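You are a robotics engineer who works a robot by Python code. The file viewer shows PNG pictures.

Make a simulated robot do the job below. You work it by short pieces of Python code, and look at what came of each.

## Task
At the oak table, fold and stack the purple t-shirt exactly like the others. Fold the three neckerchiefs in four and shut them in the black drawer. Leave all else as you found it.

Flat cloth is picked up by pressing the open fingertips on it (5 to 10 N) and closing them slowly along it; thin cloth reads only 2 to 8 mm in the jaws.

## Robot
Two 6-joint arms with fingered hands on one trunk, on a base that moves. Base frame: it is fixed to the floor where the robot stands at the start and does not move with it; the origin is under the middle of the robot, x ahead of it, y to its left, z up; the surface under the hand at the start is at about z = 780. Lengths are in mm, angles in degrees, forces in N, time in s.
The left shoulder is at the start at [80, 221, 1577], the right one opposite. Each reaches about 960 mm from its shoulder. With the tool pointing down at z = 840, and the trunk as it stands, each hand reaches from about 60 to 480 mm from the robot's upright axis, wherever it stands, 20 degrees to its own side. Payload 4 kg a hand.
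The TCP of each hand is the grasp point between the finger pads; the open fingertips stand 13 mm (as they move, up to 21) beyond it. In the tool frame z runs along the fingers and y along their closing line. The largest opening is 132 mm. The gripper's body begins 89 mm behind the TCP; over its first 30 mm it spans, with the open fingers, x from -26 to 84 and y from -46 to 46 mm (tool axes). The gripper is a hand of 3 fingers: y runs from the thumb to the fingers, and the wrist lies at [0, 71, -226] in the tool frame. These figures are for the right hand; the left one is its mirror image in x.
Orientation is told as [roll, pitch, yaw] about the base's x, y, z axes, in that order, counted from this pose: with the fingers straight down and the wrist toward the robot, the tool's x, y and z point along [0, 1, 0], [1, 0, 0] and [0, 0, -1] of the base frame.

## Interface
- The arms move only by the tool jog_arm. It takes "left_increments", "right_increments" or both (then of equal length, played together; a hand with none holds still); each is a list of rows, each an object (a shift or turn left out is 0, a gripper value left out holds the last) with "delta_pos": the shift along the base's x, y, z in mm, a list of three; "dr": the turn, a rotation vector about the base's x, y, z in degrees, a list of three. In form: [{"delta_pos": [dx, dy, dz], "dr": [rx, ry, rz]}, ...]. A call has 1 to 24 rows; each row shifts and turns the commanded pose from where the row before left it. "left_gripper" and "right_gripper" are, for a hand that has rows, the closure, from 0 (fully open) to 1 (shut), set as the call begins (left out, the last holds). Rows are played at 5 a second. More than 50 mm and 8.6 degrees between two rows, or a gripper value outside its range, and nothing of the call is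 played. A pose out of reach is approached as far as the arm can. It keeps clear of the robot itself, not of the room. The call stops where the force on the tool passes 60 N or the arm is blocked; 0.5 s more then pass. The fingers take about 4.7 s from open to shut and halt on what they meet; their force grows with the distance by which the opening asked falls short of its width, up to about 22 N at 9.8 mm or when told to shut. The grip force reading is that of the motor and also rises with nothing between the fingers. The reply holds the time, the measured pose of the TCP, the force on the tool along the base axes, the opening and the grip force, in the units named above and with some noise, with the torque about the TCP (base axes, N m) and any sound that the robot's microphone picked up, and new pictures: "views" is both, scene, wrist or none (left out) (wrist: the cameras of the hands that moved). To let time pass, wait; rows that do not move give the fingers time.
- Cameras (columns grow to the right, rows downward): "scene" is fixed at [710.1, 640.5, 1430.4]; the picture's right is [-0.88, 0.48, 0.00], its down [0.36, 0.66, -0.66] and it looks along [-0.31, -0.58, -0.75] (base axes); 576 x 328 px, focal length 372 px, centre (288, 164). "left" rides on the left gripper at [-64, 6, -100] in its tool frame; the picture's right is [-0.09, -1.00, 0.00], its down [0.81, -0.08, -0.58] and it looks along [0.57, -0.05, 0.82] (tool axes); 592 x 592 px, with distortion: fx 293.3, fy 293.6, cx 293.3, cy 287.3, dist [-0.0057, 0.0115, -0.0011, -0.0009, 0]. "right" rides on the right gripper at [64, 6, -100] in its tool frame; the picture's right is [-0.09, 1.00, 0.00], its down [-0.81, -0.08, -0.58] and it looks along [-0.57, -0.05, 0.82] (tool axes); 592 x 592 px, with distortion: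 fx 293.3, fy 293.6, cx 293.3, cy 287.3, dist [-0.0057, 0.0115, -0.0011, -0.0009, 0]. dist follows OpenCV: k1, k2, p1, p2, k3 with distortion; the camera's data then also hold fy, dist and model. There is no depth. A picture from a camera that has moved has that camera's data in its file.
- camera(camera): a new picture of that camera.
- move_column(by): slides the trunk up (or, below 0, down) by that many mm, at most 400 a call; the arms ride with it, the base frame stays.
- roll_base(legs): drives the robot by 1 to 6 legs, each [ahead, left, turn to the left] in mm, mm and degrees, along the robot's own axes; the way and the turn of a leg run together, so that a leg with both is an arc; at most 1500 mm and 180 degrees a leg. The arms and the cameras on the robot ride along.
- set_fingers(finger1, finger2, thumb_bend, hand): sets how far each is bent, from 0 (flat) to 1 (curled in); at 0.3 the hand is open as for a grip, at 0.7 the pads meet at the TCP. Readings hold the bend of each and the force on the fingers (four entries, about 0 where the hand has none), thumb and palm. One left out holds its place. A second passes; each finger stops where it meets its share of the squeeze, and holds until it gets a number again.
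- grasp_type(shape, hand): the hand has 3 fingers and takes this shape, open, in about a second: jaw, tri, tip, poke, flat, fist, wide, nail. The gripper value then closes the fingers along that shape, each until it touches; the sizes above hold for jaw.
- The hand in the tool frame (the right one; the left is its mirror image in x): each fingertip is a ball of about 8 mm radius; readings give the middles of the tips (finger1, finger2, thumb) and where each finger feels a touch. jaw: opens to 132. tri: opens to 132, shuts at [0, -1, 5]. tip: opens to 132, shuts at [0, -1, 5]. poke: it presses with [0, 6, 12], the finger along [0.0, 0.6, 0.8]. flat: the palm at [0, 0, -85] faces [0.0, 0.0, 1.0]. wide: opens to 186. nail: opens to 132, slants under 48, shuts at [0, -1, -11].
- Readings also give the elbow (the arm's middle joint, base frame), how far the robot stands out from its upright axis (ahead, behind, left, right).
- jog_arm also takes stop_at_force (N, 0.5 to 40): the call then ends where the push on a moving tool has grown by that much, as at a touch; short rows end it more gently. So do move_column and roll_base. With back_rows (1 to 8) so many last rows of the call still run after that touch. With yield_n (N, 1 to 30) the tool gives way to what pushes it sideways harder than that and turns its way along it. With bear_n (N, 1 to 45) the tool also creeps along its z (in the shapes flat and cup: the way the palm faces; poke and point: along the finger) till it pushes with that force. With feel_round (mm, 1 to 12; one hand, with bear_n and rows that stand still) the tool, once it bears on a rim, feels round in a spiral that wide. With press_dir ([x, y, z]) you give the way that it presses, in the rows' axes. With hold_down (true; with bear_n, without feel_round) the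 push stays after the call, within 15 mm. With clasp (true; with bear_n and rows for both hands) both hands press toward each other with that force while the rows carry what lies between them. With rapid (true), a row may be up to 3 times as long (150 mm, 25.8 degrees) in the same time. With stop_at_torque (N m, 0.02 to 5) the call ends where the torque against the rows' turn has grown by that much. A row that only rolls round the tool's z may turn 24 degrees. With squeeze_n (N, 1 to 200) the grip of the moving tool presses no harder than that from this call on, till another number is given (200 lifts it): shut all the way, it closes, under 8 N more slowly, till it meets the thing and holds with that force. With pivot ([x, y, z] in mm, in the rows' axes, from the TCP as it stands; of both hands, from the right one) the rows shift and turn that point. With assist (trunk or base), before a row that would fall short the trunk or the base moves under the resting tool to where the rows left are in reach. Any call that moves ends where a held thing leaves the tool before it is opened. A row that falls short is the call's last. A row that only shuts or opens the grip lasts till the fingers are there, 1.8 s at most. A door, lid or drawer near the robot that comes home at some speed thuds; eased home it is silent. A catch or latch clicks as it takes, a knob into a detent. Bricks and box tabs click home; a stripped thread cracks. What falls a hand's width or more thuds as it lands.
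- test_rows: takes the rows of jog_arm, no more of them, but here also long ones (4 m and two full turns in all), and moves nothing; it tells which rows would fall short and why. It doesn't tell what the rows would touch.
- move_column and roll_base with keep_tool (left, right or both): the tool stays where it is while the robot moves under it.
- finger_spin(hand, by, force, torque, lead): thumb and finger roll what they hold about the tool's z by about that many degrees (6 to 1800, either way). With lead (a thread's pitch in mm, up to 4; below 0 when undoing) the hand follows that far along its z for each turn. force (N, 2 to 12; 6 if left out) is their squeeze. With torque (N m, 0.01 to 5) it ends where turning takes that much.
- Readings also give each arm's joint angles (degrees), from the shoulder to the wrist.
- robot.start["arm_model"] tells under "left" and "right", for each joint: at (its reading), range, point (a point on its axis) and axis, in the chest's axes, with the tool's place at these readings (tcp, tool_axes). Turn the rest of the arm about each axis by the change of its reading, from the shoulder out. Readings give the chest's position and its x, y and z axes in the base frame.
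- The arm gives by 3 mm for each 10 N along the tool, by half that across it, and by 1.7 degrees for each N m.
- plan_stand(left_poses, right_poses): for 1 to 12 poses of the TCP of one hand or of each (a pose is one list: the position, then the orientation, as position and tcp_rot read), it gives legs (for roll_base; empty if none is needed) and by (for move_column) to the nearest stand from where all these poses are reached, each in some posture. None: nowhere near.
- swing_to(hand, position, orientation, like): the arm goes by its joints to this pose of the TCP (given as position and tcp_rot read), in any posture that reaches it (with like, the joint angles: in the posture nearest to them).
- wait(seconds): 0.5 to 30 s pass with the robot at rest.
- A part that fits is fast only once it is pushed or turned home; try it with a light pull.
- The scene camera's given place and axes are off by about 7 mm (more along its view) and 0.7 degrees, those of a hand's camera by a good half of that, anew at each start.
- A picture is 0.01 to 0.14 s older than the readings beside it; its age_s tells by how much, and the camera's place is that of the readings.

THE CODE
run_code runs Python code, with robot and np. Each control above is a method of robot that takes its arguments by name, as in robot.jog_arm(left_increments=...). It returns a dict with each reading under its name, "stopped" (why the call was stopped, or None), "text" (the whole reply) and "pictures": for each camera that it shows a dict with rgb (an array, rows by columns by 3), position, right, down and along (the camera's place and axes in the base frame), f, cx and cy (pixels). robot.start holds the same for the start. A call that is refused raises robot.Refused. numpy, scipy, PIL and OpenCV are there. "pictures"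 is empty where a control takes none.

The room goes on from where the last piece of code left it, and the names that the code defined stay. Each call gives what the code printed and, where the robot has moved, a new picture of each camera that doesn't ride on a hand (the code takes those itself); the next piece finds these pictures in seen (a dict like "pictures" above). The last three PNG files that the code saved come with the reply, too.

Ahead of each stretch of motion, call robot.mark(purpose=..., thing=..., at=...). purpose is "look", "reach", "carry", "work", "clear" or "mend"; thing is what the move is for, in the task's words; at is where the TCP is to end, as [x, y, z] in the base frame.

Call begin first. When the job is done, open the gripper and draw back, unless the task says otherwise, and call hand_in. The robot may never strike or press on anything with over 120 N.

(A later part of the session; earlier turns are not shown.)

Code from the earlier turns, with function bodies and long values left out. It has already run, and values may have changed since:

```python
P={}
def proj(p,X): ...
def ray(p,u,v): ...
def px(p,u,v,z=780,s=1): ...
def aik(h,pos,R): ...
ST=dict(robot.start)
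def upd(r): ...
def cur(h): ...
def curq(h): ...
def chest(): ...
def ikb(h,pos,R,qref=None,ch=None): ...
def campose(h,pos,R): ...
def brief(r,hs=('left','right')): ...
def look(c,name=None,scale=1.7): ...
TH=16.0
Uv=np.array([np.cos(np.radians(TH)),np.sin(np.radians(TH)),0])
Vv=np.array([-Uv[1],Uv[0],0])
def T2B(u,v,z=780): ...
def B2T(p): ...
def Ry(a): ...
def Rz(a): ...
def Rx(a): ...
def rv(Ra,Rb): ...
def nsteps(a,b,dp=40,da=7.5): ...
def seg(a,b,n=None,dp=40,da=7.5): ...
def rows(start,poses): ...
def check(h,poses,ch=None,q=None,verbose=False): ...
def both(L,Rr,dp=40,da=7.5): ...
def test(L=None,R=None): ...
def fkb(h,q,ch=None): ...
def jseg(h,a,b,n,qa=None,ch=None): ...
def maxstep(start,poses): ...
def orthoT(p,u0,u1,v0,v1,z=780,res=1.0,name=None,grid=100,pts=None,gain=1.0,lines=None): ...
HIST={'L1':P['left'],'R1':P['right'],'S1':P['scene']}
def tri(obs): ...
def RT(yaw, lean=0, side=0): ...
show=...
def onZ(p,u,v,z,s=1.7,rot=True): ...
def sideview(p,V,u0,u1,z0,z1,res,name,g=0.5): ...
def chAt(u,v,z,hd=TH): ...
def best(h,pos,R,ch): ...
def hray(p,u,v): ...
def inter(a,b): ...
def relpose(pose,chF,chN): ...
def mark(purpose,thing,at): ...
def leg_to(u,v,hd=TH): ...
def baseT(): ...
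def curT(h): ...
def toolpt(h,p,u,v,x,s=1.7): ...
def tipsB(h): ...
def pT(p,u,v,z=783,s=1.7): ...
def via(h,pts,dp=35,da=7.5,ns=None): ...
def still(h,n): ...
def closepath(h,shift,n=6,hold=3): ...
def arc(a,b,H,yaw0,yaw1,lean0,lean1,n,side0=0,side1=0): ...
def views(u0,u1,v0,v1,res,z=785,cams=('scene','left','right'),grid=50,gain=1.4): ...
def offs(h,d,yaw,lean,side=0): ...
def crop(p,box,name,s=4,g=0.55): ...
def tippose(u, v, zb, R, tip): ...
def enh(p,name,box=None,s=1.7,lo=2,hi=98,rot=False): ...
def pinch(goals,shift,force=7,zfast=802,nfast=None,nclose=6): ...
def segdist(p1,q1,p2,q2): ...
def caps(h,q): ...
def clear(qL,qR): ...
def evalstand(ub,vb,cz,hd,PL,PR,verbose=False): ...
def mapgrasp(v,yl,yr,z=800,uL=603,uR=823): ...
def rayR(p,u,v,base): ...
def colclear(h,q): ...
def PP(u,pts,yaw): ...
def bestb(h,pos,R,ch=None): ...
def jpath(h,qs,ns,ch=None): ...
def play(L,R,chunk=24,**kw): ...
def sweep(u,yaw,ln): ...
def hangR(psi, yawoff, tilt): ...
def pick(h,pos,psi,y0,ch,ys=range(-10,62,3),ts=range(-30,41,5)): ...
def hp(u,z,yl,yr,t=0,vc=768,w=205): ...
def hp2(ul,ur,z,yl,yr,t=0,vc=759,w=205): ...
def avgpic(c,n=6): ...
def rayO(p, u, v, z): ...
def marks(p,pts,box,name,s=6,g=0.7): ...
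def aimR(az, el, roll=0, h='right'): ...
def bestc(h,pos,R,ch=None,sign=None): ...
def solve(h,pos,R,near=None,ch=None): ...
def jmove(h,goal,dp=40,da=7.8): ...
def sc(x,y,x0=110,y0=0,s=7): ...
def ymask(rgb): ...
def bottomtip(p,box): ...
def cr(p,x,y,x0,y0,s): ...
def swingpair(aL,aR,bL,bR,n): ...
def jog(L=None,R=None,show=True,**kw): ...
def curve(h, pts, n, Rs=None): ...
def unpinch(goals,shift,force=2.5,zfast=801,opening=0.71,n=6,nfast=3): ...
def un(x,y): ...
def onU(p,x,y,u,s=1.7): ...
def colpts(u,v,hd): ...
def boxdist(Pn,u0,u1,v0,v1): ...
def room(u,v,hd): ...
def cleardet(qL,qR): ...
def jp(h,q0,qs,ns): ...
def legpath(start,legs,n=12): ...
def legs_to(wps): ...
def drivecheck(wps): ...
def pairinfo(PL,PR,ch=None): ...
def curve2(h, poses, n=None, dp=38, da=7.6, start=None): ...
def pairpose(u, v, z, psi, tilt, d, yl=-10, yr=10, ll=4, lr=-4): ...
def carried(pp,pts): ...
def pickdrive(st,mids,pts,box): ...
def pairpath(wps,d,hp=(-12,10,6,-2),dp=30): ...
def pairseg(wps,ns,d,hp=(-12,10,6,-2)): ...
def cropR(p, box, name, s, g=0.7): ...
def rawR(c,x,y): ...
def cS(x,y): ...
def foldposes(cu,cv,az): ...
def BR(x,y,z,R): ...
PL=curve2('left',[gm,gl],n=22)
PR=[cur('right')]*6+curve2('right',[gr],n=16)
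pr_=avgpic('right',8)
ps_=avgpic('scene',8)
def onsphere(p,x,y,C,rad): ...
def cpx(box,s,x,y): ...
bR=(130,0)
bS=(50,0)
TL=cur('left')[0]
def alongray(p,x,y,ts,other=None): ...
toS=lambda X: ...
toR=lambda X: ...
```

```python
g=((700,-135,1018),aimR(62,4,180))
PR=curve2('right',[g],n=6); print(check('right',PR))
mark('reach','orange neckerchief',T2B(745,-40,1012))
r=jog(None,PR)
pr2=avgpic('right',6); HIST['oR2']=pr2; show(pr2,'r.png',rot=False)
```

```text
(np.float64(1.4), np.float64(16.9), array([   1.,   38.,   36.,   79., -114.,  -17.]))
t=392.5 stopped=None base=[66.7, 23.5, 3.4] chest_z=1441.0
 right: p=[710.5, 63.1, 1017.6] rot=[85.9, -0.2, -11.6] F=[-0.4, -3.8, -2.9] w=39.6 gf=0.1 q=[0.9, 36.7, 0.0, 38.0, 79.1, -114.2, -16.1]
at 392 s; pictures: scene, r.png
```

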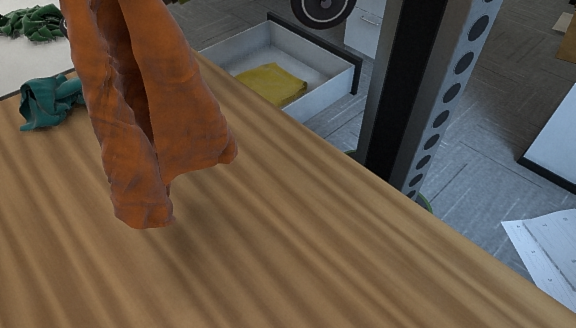

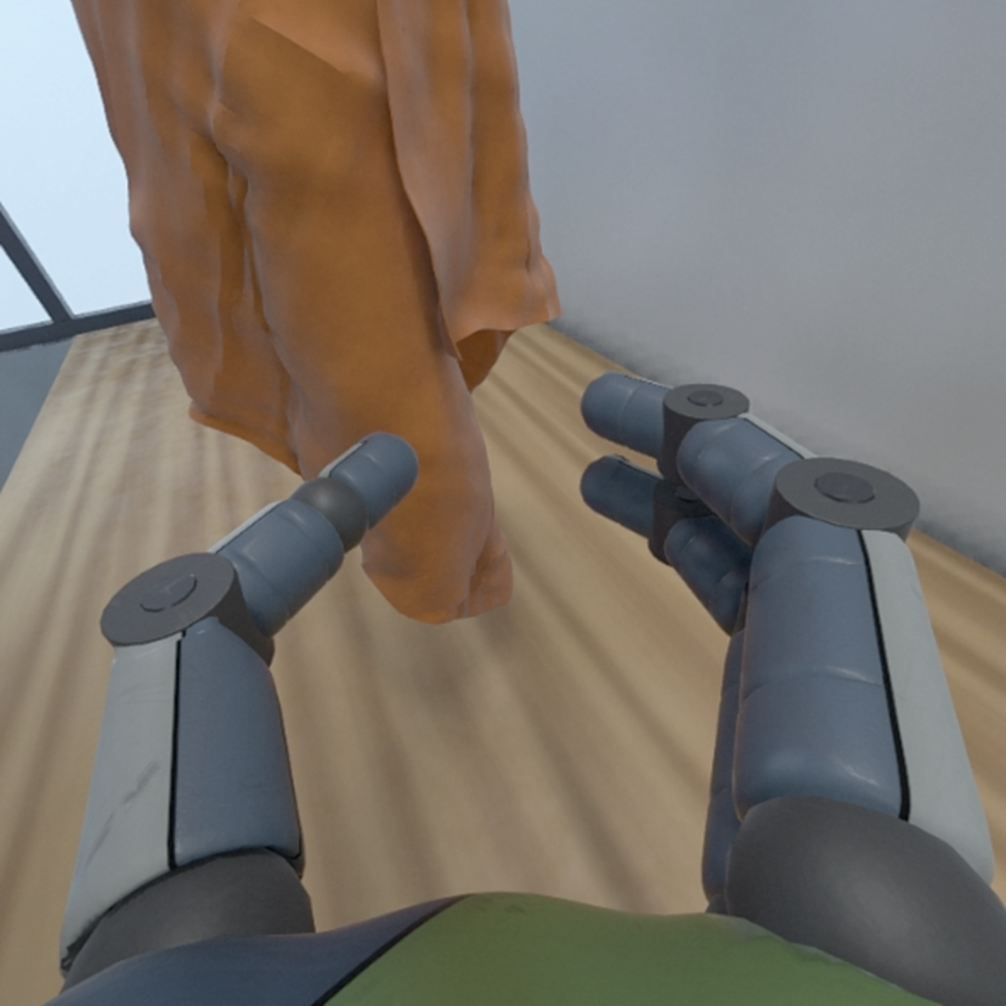

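```python
crop(pr2,(220,100,360,260),'a.png',6,0.65)
crop(pr_,(270,110,350,230),'b.png',8,0.65)
for nm,a_,b_ in [('corner',(563,602),(460,360)),('edge',(548,500),(437,275)),('back',(577,557),(560,315)),('dimple',(322,400),(213,130)),('crease',(478,325),(360,80)),('leftlow',(162,735),(190,413))]:
    X,e=tri([(pr_,*cpx(bR,3,*a_),1),(pr2,*b_,1.7)]); print(nm,np.round(B2T(X)),e,round(np.linalg.norm(X-TL)))
```

```text
corner [ 724.  -59. 1011.] [np.float64(0.5), np.float64(0.5)] 381
edge [ 722.  -56. 1043.] [np.float64(2.4), np.float64(2.4)] 349
back [815.  14. 983.] [np.float64(1.0), np.float64(1.0)] 416
dimple [ 671.  -17. 1083.] [np.float64(1.5), np.float64(1.5)] 306
crease [ 714.  -39. 1093.] [np.float64(0.9), np.float64(0.9)] 296
leftlow [617.  52. 972.] [np.float64(0.5), np.float64(0.5)] 427
at 392 s; pictures: a.png, b.png
```

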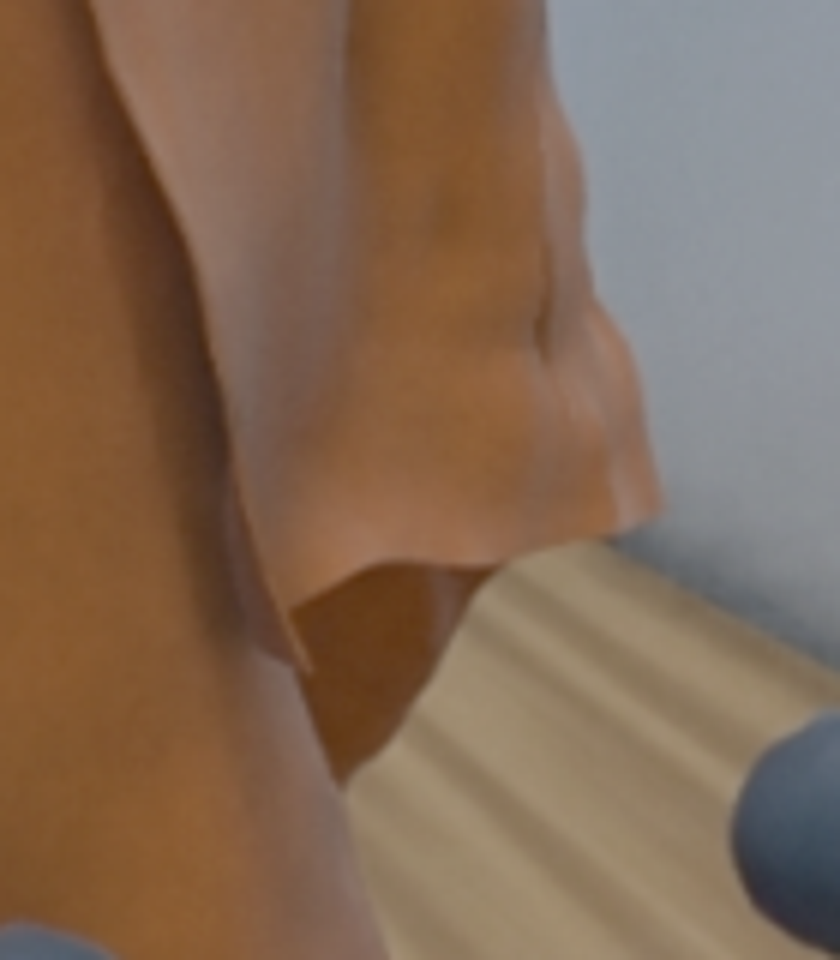

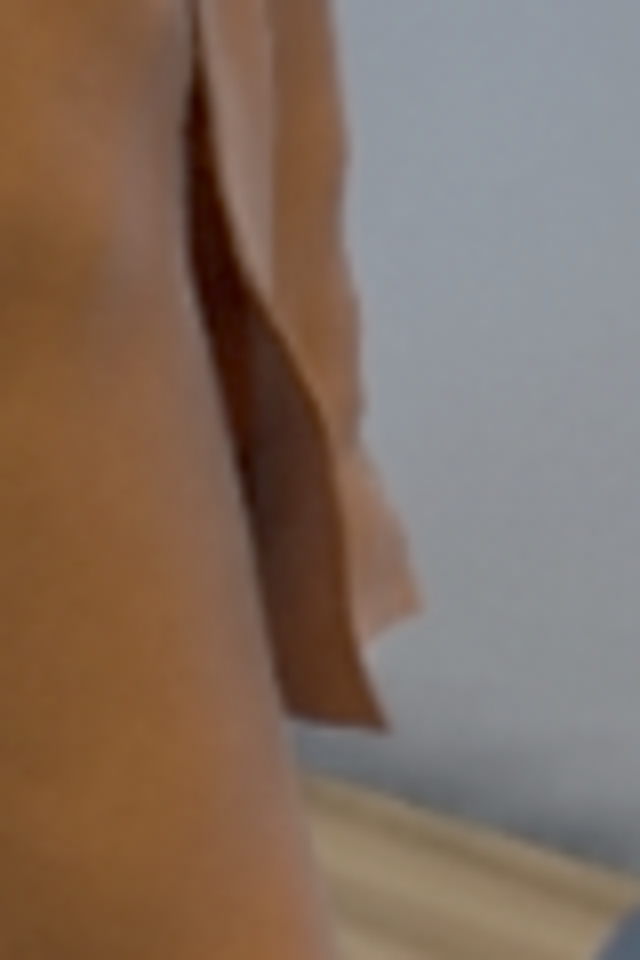

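```python
Rg=aimR(58,4,180)
PR=curve2('right',[((707,-86,1025),Rg),((724.5,-53.5,1024.5),Rg)],n=7); print(check('right',PR)); assert check('right',PR)[0]>0
r=jog(None,PR,right_gripper=0.78)
print(curT('right'))
pr3=avgpic('right',6); show(pr3,'r.png',rot=False); crop(pr3,(230,170,370,340),'a.png',6,0.65)
```

```text
(np.float64(2.9), np.float64(3.6), array([  -8.,   35.,   42.,   84., -102.,  -12.]))
t=394.7 stopped=None base=[66.7, 23.5, 3.4] chest_z=1441.0
 right: p=[711.3, 148.4, 1024.3] rot=[85.8, 0.3, -15.9] F=[-0.9, -4.4, -3.8] w=29.2 gf=0.1 q=[-7.7, 33.7, 0.0, 44.3, 84.1, -102.4, -10.1]
[ 724.7  -53.4 1024.3]
at 396 s; pictures: scene, r.png, a.png
```

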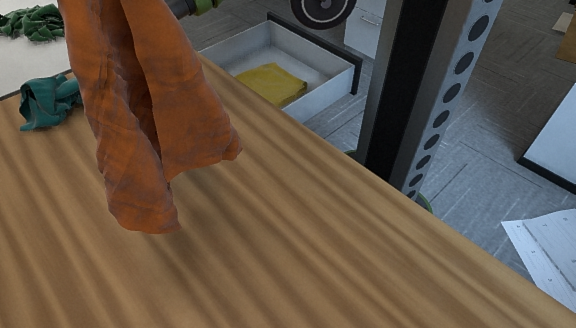

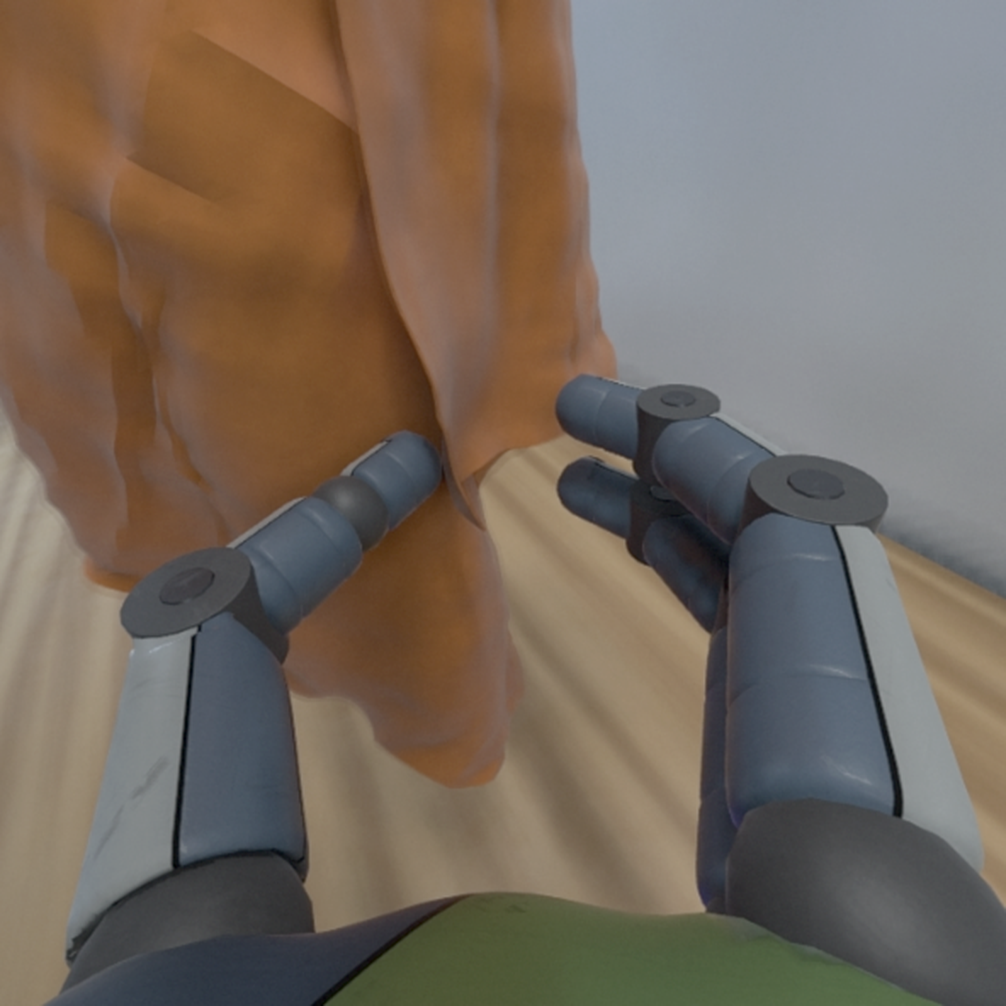

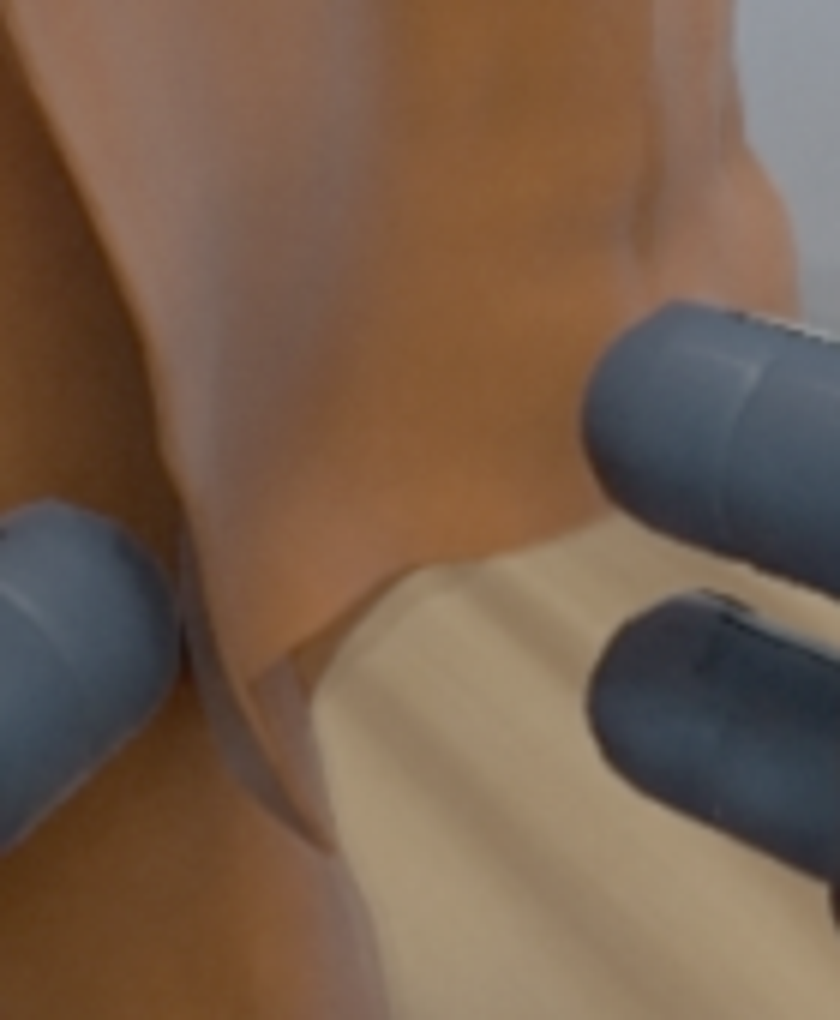

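```python
T,R=cur('right')
for z in (1008,1011,1014):
    X=px(pr3,*cpx((230,170),6,330,852),z); print(z,np.round(R.T@(X-T),1))
mark('reach','orange neckerchief',T-R[:,1]*8)
g=(T-R[:,1]*8,R)
r=jog(None,seg((T,R),g,4)+[g]*5,right_gripper=1)
pr3=avgpic('right',3); show(pr3,'r.png',rot=False)
```

```text
1008 [-16.6  -5.7  -2.6]
1011 [-13.8  -5.3  -6. ]
1014 [-11.   -4.9  -9.3]
t=397.9 stopped=None base=[66.7, 23.5, 3.4] chest_z=1441.0
 right: p=[703.0, 150.6, 1024.5] rot=[85.8, 0.4, -15.9] F=[-0.8, -3.4, -3.6] w=0.0 gf=22.0 q=[-8.0, 31.7, 0.0, 47.8, 84.5, -102.1, -8.6]
at 398 s; pictures: scene, r.png
```

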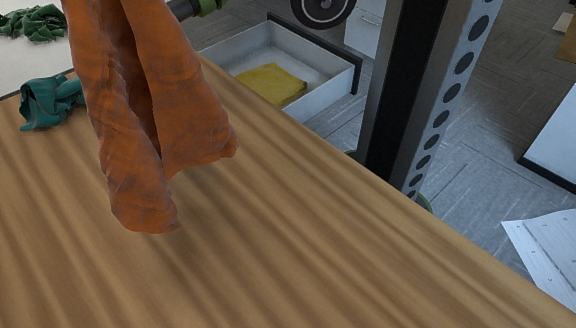

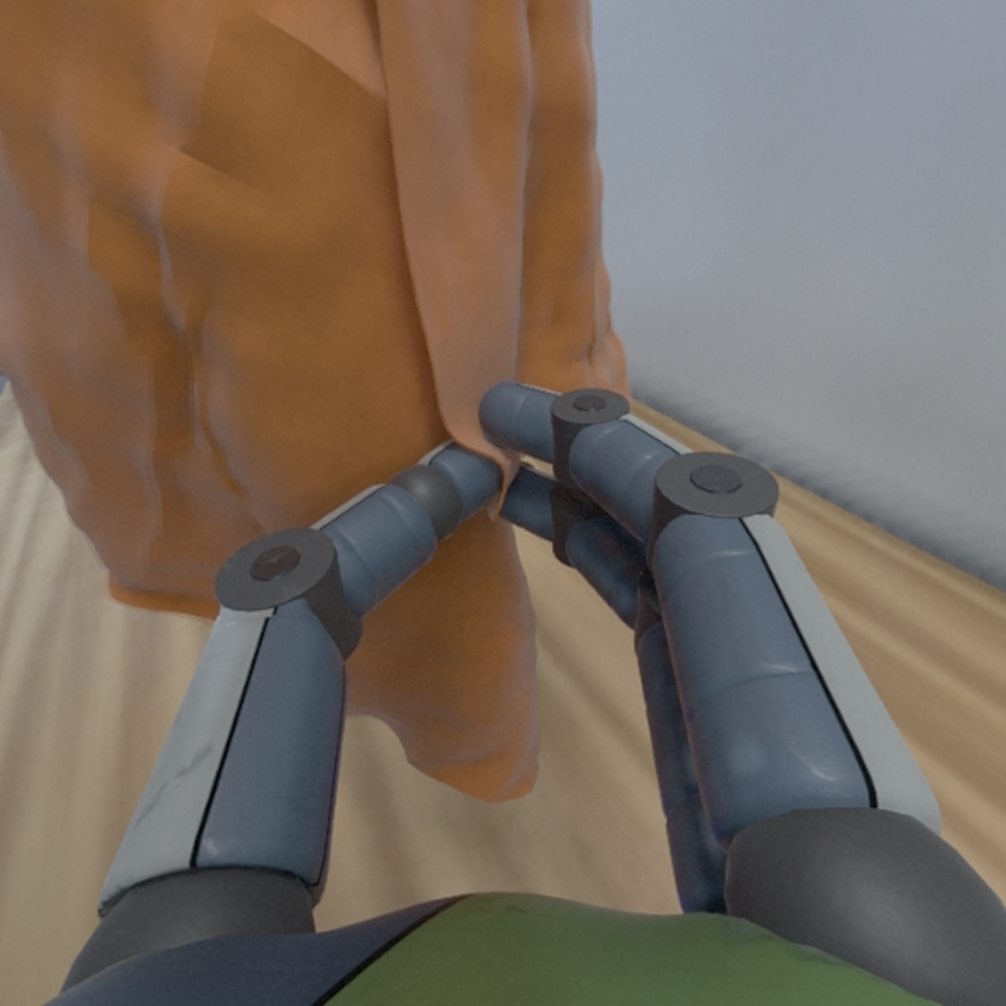

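```python
TH0=16.0
def setframe(th):
    global TH,Uv,Vv
    TH=th; Uv=Rz(th)@np.array([1.,0,0]); Vv=Rz(th)@np.array([0,1.,0])
print(TH,Uv,T2B(100,50,1),B2T(np.array([100,50,1.])))
hb=ST['robot x, y, heading']; setframe(hb[2]-25)
print(TH,Uv,T2B(100,50,1),B2T(np.array([100,50,1.])),np.round(RT(-90)[:,0],3),np.round(aimR(0,0,180)[:,2],3))
CM=B2T(np.array([hb[0],hb[1],0])+Rz(hb[2])@np.array([540,70,0]))[:2]; print('middle',CM,baseT(),curT('left'),curT('right'))
dH=np.linalg.norm(tipsB('left').mean(0)-tipsB('right').mean(0)) if hasattr(tipsB('left'),'mean') else None; print(dH,np.linalg.norm(cur('left')[0]-cur('right')[0]))
ch=chest()
for nm,f,z in [('high',115,1215),('mid',0,1070),('turn',-125,930),('apex',30,930),('final',92,800)]:
    out=[]
    for c in [(30,45,190),(45,45,185),(55,50,180),(45,65,180),(60,65,180),(40,80,180),(55,80,180)]:
        q,m=best('right',T2B(CM[0]+f,CM[1]-182,z),aimR(*c),ch); out.append((c,round(m)))
    print(nm,'R',out)
    print('   L',[(c,round(best('left',T2B(CM[0]+f,CM[1]+182,z),RT(*c),ch)[1])) for c in [(-90,45,0),(-90,25,0),(-90,5,0),(-105,5,0)]])
```

```text
16.0 [0.9612617  0.27563736 0.        ] [82.3443018  75.62682038  1.        ] [109.90803738  20.49934922   1.        ]
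-21.6 [ 0.92977649 -0.36812455  0.        ] [111.38387622   9.67636903   1.        ] [74.57142095 83.30127956  1.        ] [ 0.93  -0.368  0.   ] [ 0.93  -0.368  0.   ]
middle [513.1880913  338.05906151] (array([53., 46.]), 3.4) [ 559.2  442.6 1385.7] [ 598.2  398.8 1024.5]
362.44135981340196 365.9309497705817
high R [((30, 45, 190), 10), ((45, 45, 185), 7), ((55, 50, 180), -5), ((45, 65, 180), -11), ((60, 65, 180), -17), ((40, 80, 180), -16), ((55, 80, 180), -23)]
   L [((-90, 45, 0), 28), ((-90, 25, 0), 14), ((-90, 5, 0), 6), ((-105, 5, 0), 12)]
mid R [((30, 45, 190), 7), ((45, 45, 185), 10), ((55, 50, 180), 8), ((45, 65, 180), 3), ((60, 65, 180), -7), ((40, 80, 180), -5), ((55, 80, 180), -13)]
   L [((-90, 45, 0), 26), ((-90, 25, 0), 25), ((-90, 5, 0), 12), ((-105, 5, 0), 18)]
turn R [((30, 45, 190), 20), ((45, 45, 185), 20), ((55, 50, 180), 20), ((45, 65, 180), 18), ((60, 65, 180), 20), ((40, 80, 180), 21), ((55, 80, 180), 11)]
   L [((-90, 45, 0), 29), ((-90, 25, 0), 29), ((-90, 5, 0), 28), ((-105, 5, 0), 34)]
apex R [((30, 45, 190), 30), ((45, 45, 185), 33), ((55, 50, 180), 21), ((45, 65, 180), 19), ((60, 65, 180), 7), ((40, 80, 180), 11), ((55, 80, 180), 2)]
   L [((-90, 45, 0), 48), ((-90, 25, 0), 45), ((-90, 5, 0), 30), ((-105, 5, 0), 38)]
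final R [((30, 45, 190), 58), ((45, 45, 185), 45), ((55, 50, 180), 31), ((45, 65, 180), 32), ((60, 65, 180), 21), ((40, 80, 180), 26), ((55, 80, 180), 17)]
   L [((-90, 45, 0), 59), ((-90, 25, 0), 54), ((-90, 5, 0), 28), ((-105, 5, 0), 38)]
at 398 s; pictures: none, as the robot has not moved
```

```python
RLs=RT(-95,45,0); RRs=aimR(45,42,185); hw=180
gL=(T2B(CM[0]+120,CM[1]+hw,1245),RLs); gR=(T2B(CM[0]+120,CM[1]-hw,1245),RRs)
PL,PR=swingpair(cur('left'),cur('right'),gL,gR,13)
info=pairinfo(PL,PR); print(info); assert info['margin']>3 and info['clear']>20
mark('work','orange neckerchief',gR[0])
r=jog(PL,PR)
for c in ('left','right','scene'): show(look(c),c[0]+'.png',rot=(c=='left'))
```

```text
{'clear': 197, 'at': 7, 'margin': 7, 'jump': 11, 'qL': [-3, 33, 111, -23, -87, -110], 'qR': [7, 21, 132, 63, -108, 95], 'step': [29.7, 4.9]}
t=402.3 stopped=None base=[66.7, 23.5, 3.4] chest_z=1441.0
 left: p=[779.0, 247.7, 1245.3] rot=[44.8, 3.7, -115.1] F=[-0.4, 0.4, -0.5] w=0.0 gf=22.1 q=[-3.8, 32.6, 0.0, 111.9, -23.1, -87.5, -110.3]
 right: p=[646.8, -86.2, 1245.5] rot=[47.9, 3.4, -70.3] F=[-2.8, 0.9, -2.8] w=0.0 gf=22.3 q=[7.1, 20.9, 0.0, 132.7, 62.6, -108.1, 95.9]
at 404 s; pictures: scene, l.png, r.png, s.png
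```

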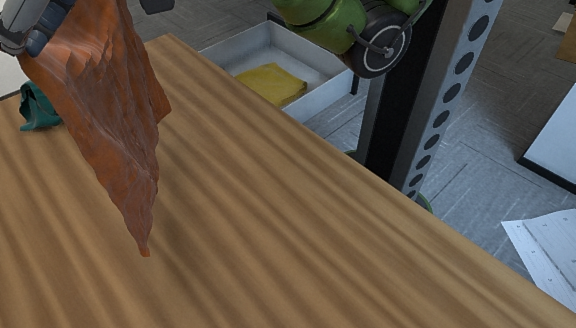

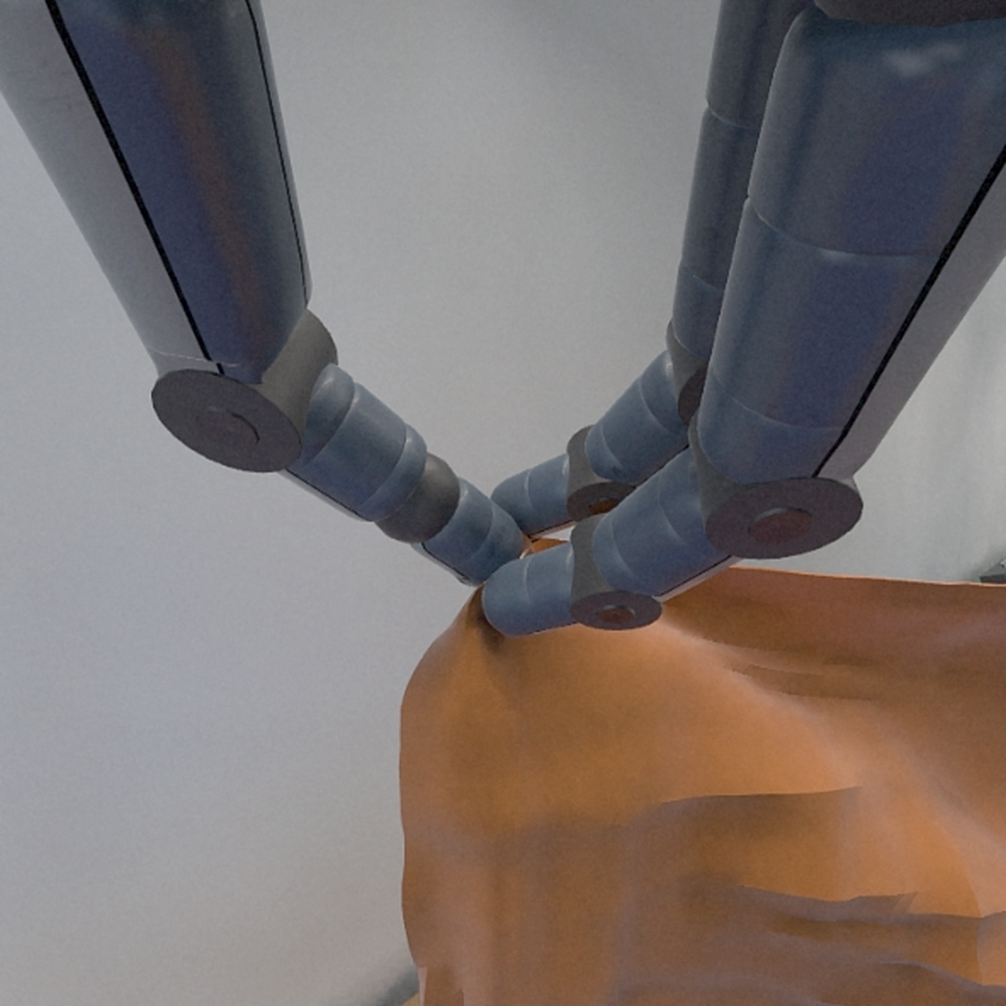

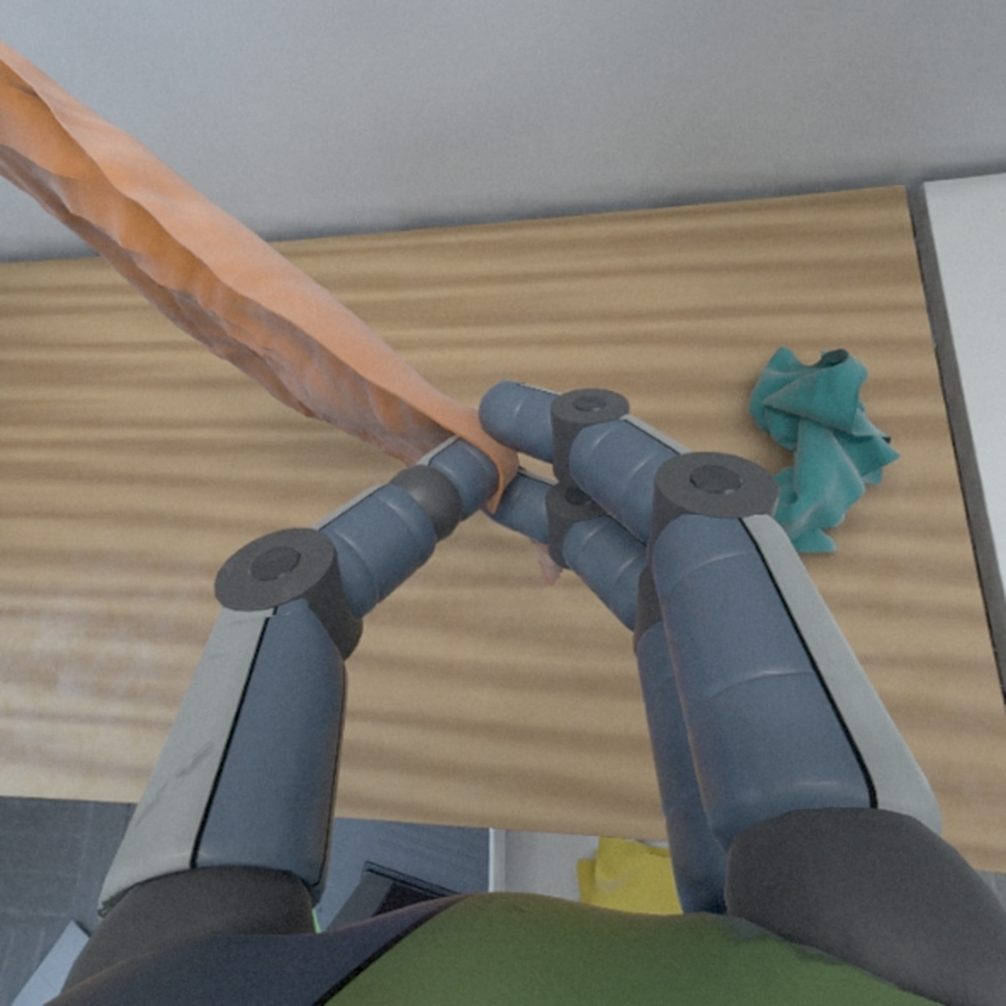

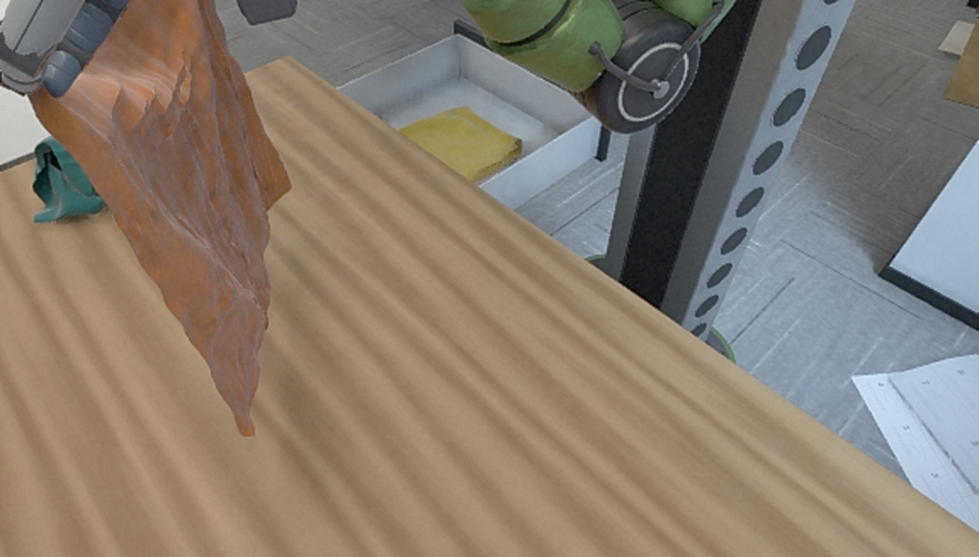

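```python
for nm,a_,b_ in [('LR',(550,583),(291,188)),('LL',(305,415),(248,436))]:
    X,e=tri([(P['right'],*a_,1.7),(P['scene'],*b_,1.7)]); print(nm,np.round(B2T(X)),e)
print(curT('left'),curT('right'))
print([pT(P['scene'],248,436,z).tolist() for z in (820,840,860)])
```

```text
LR [621. 148. 847.] [np.float64(1.6), np.float64(1.6)]
LL [620. 512. 822.] [np.float64(18.5), np.float64(18.5)]
[ 633.1  517.1 1245.3] [ 633.1  158.  1245.5]
[[639.4, 514.0, 820.0], [632.4, 525.2, 840.0], [625.3, 536.5, 860.0]]
at 404 s; pictures: none, as the robot has not moved
```

```python
vL,vR=CM[1]+hw,CM[1]-hw
RLt=RT(-95,28,0); RRt=aimR(48,55,182)
PL=via('left',[(T2B(630,vL,1200),RLs),(T2B(600,vL,1166),RLs),(T2B(385,vL,945),RLt)],ns=[2,2,11])
PR=via('right',[(T2B(630,vR,1200),RRs),(T2B(600,vR,1166),RRs),(T2B(385,vR,945),RRt)],ns=[2,2,11])
info=pairinfo(PL,PR); print(info); assert info['margin']>3 and info['clear']>20
mark('work','orange neckerchief',PR[-1][0])
r=jog(PL,PR)
views(300,750,60,620,0.56,z=782,cams=('scene','left','right'))
```

```text
{'clear': 48, 'at': 9, 'margin': 9, 'jump': 4, 'qL': [10, -12, 121, -19, -63, -118], 'qR': [-21, -30, 131, 44, -72, 74], 'step': [28.0, 1.5]}
t=407.4 stopped=None base=[66.7, 23.5, 3.4] chest_z=1441.0
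 left: p=[547.6, 340.8, 944.6] rot=[27.7, 2.3, -116.0] F=[-0.6, -0.3, 0.2] w=0.0 gf=21.8 q=[10.4, -12.4, 0.0, 121.3, -18.9, -63.1, -118.4]
 right: p=[416.0, 5.4, 944.4] rot=[35.0, 1.2, -65.1] F=[-2.8, -0.5, -1.6] w=0.0 gf=21.6 q=[-21.0, -30.1, 0.0, 131.5, 43.9, -72.4, 74.0]
at 408 s; pictures: scene, o_scene.png, o_left.png, o_right.png
```

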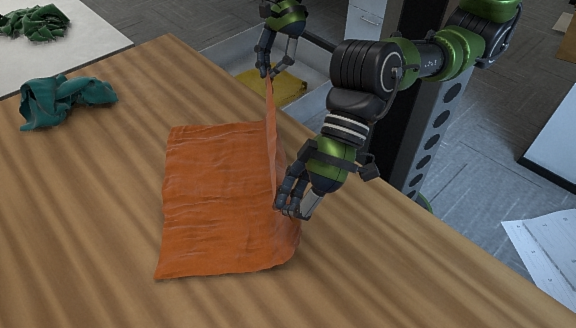

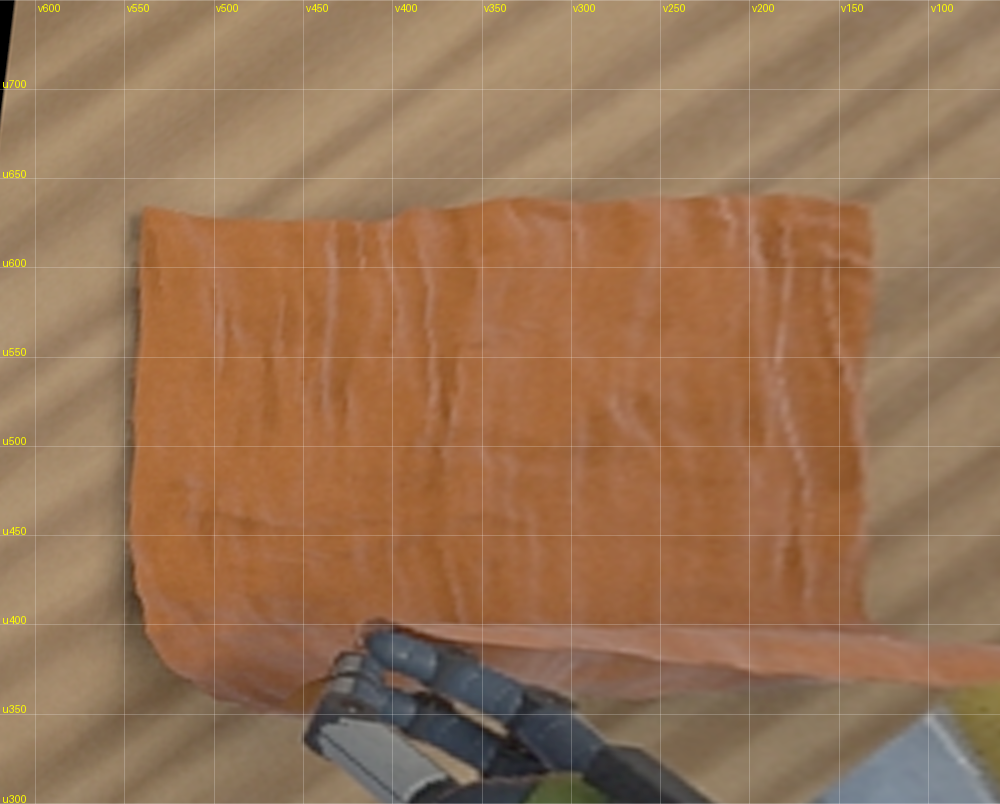

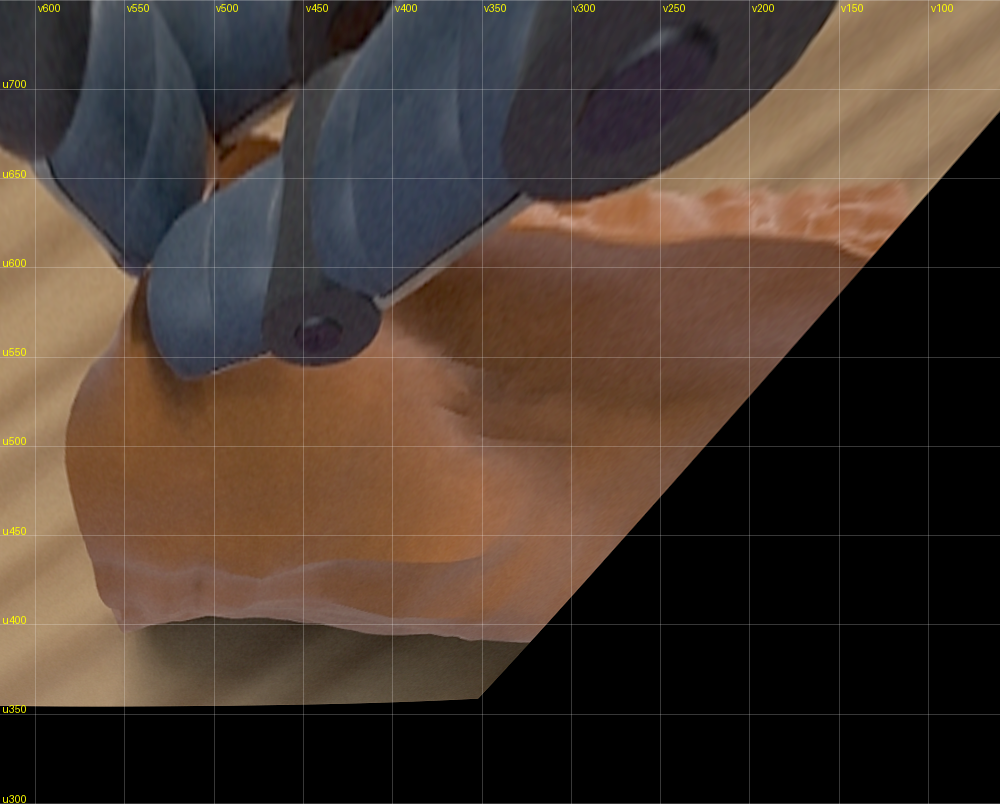

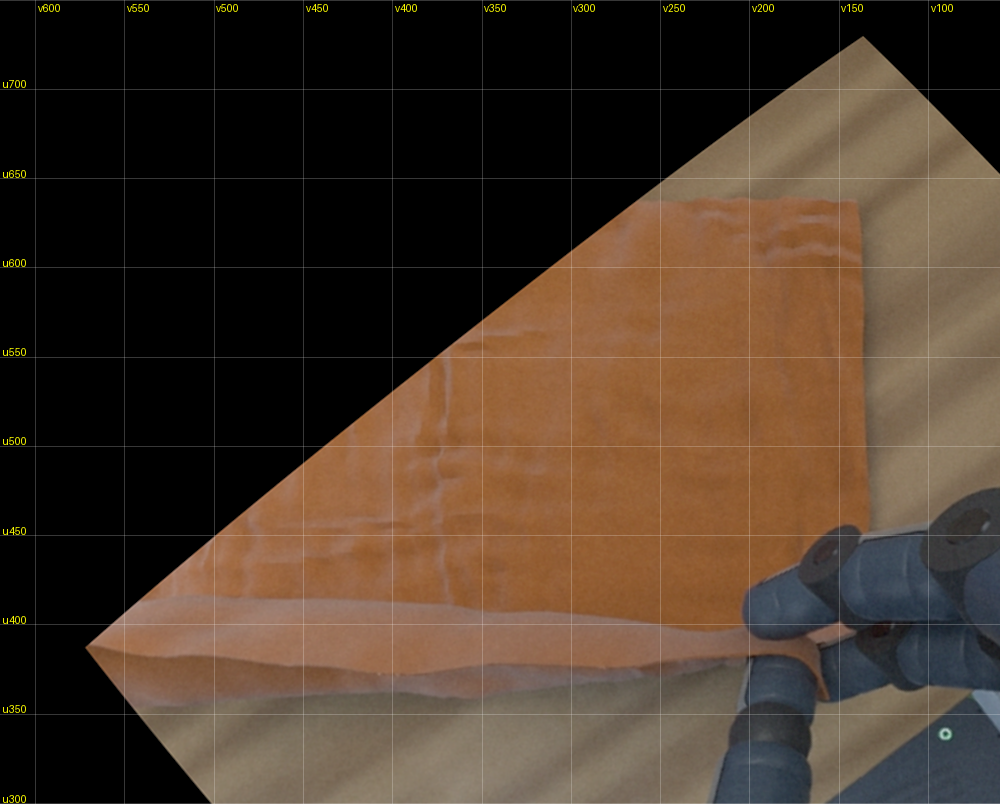

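```python
RLf=RT(-90,5,0); RRf=aimR(56,74,180)
PL=curve('left',[(470,515,955),(560,512,905),(612,511,825)],11,RLf)
PR=curve('right',[(475,156,955),(568,153,905),(622,151,825)],11,RRf)
info=pairinfo(PL,PR); print(info); assert info['margin']>3 and info['clear']>20
mark('work','orange neckerchief',T2B(626,151,797))
r=jog(PL,PR)
views(380,720,90,590,0.5,z=783,cams=('scene',))
for c in ('left','right'): show(look(c),c[0]+'.png',rot=(c=='left'))
```

```text
{'clear': 50, 'at': 2, 'margin': 13, 'jump': 16, 'qL': [-9, 38, 37, -41, -65, -90], 'qR': [2, 14, 75, 41, -99, 54], 'step': [27.4, 2.1]}
t=411.2 stopped=None base=[66.7, 23.5, 3.4] chest_z=1441.0
 left: p=[757.6, 249.4, 825.0] rot=[5.2, 0.0, -111.7] F=[-0.2, -0.4, 0.0] w=0.0 gf=21.3 q=[-8.7, 36.3, 0.0, 41.4, -40.9, -66.2, -91.0]
 right: p=[634.7, -87.9, 824.5] rot=[15.9, 0.0, -55.6] F=[-2.0, -0.7, -1.1] w=0.0 gf=21.6 q=[1.6, 13.0, 0.0, 76.5, 41.5, -99.4, 54.6]
at 411 s; pictures: scene, o_scene.png, l.png, r.png
```

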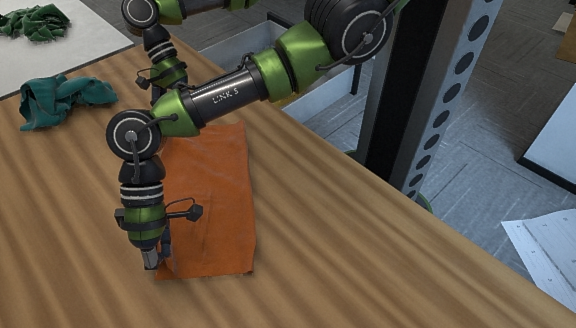

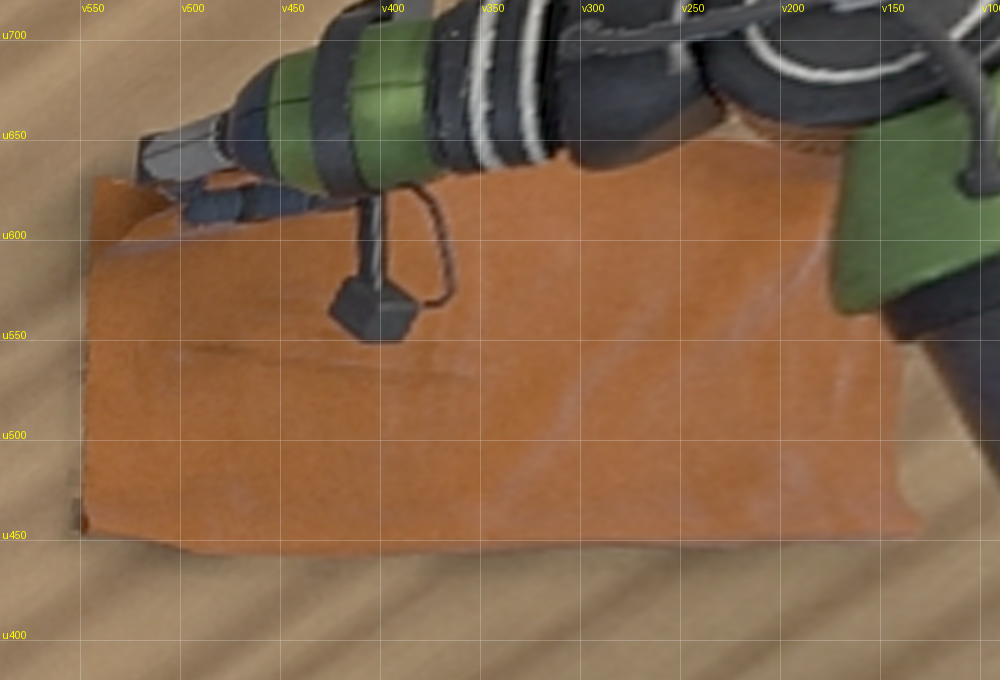

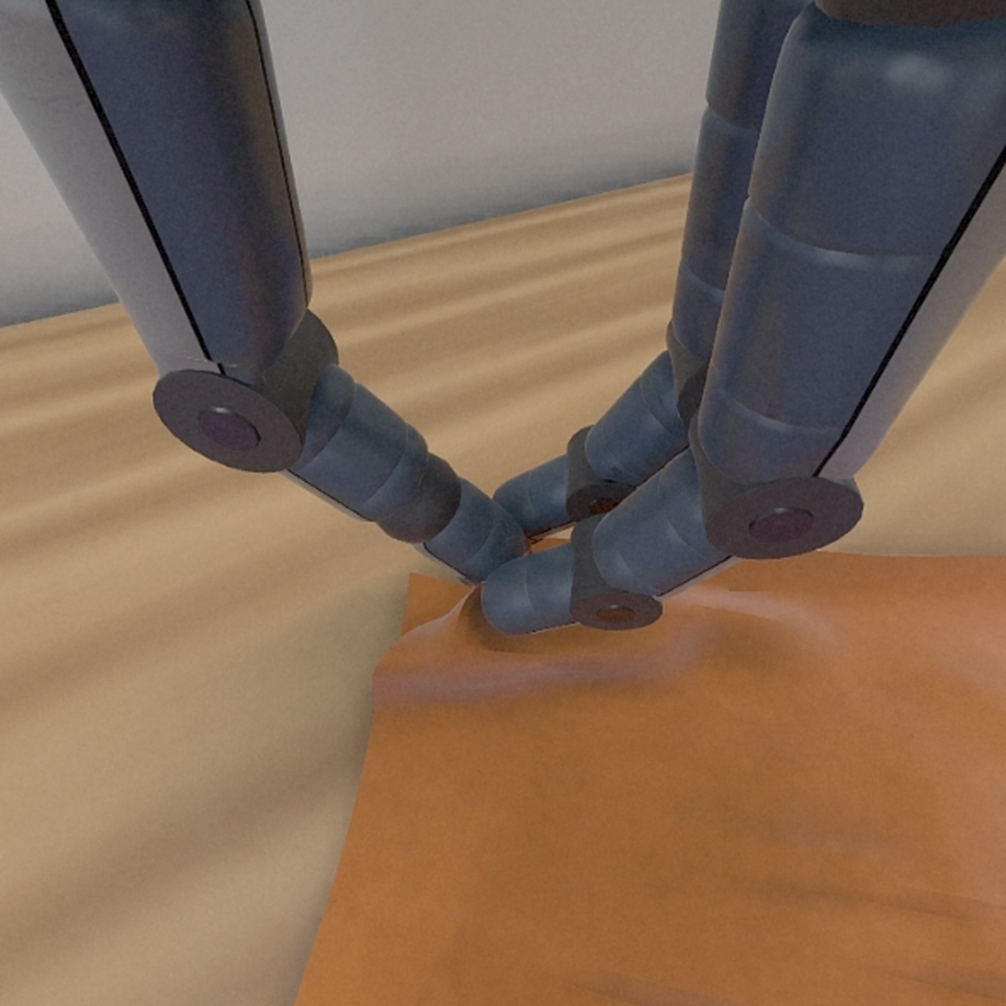

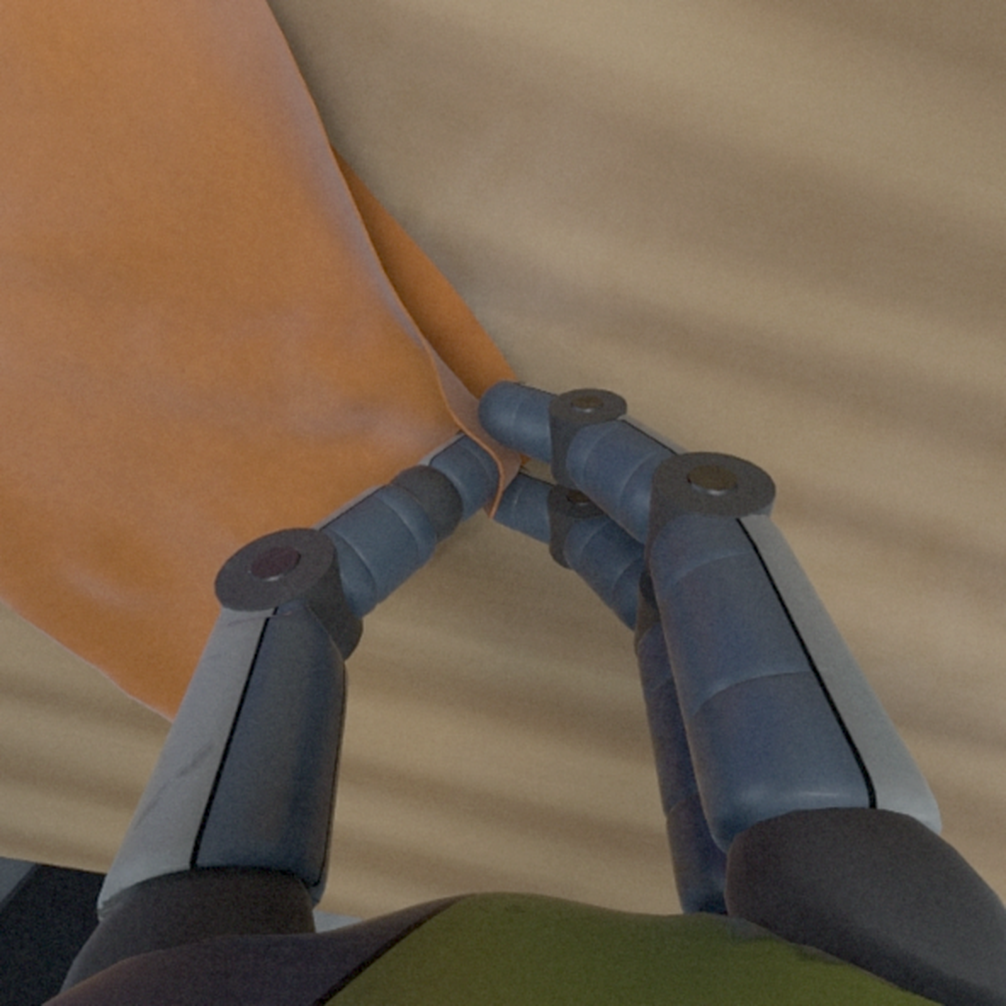

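```python
mark('mend','orange neckerchief',T2B(624,151,800))
PL=via('left',[(T2B(470,511,945),RT(-92,22,0)),(T2B(415,511,962),RLt)],ns=[6,2])
PR=via('right',[(T2B(470,151,950),aimR(50,60,181)),(T2B(418,151,968),RRt)],ns=[6,2])
s0L,s0R=PL[-1],PR[-1]
PL+=seg(s0L,(T2B(455,511,952),RLt),2)+seg((T2B(455,511,952),RLt),(T2B(598,511,818),RLf),9)
PR+=seg(s0R,(T2B(460,151,960),RRt),2)+seg((T2B(460,151,960),RRt),(T2B(608,151,820),RRf),9)
info=pairinfo(PL,PR); print(info); assert info['margin']>3 and info['clear']>20
r=jog(PL,PR)
views(380,720,90,590,0.5,z=783,cams=('scene',))
for c in ('left','right'): show(look(c),c[0]+'.png',rot=(c=='left'))
```

```text
{'clear': 45, 'at': 11, 'margin': 14, 'jump': 17, 'qL': [-8, 34, 43, -41, -66, -92], 'qR': [1, 11, 78, 42, -99, 55], 'step': [32.9, 3.4]}
t=416.2 stopped=None base=[66.7, 23.5, 3.4] chest_z=1441.0
 left: p=[745.2, 255.2, 817.8] rot=[5.1, 0.0, -111.4] F=[0.2, 0.0, 0.4] w=0.0 gf=22.3 q=[-8.3, 33.6, 0.0, 45.0, -40.6, -66.8, -91.8]
 right: p=[621.3, -83.0, 819.4] rot=[16.4, 0.1, -55.5] F=[-2.2, 0.6, -1.9] w=0.0 gf=22.0 q=[1.1, 10.7, 0.0, 78.6, 41.8, -98.8, 54.5]
at 416 s; pictures: scene, o_scene.png, l.png, r.png
```

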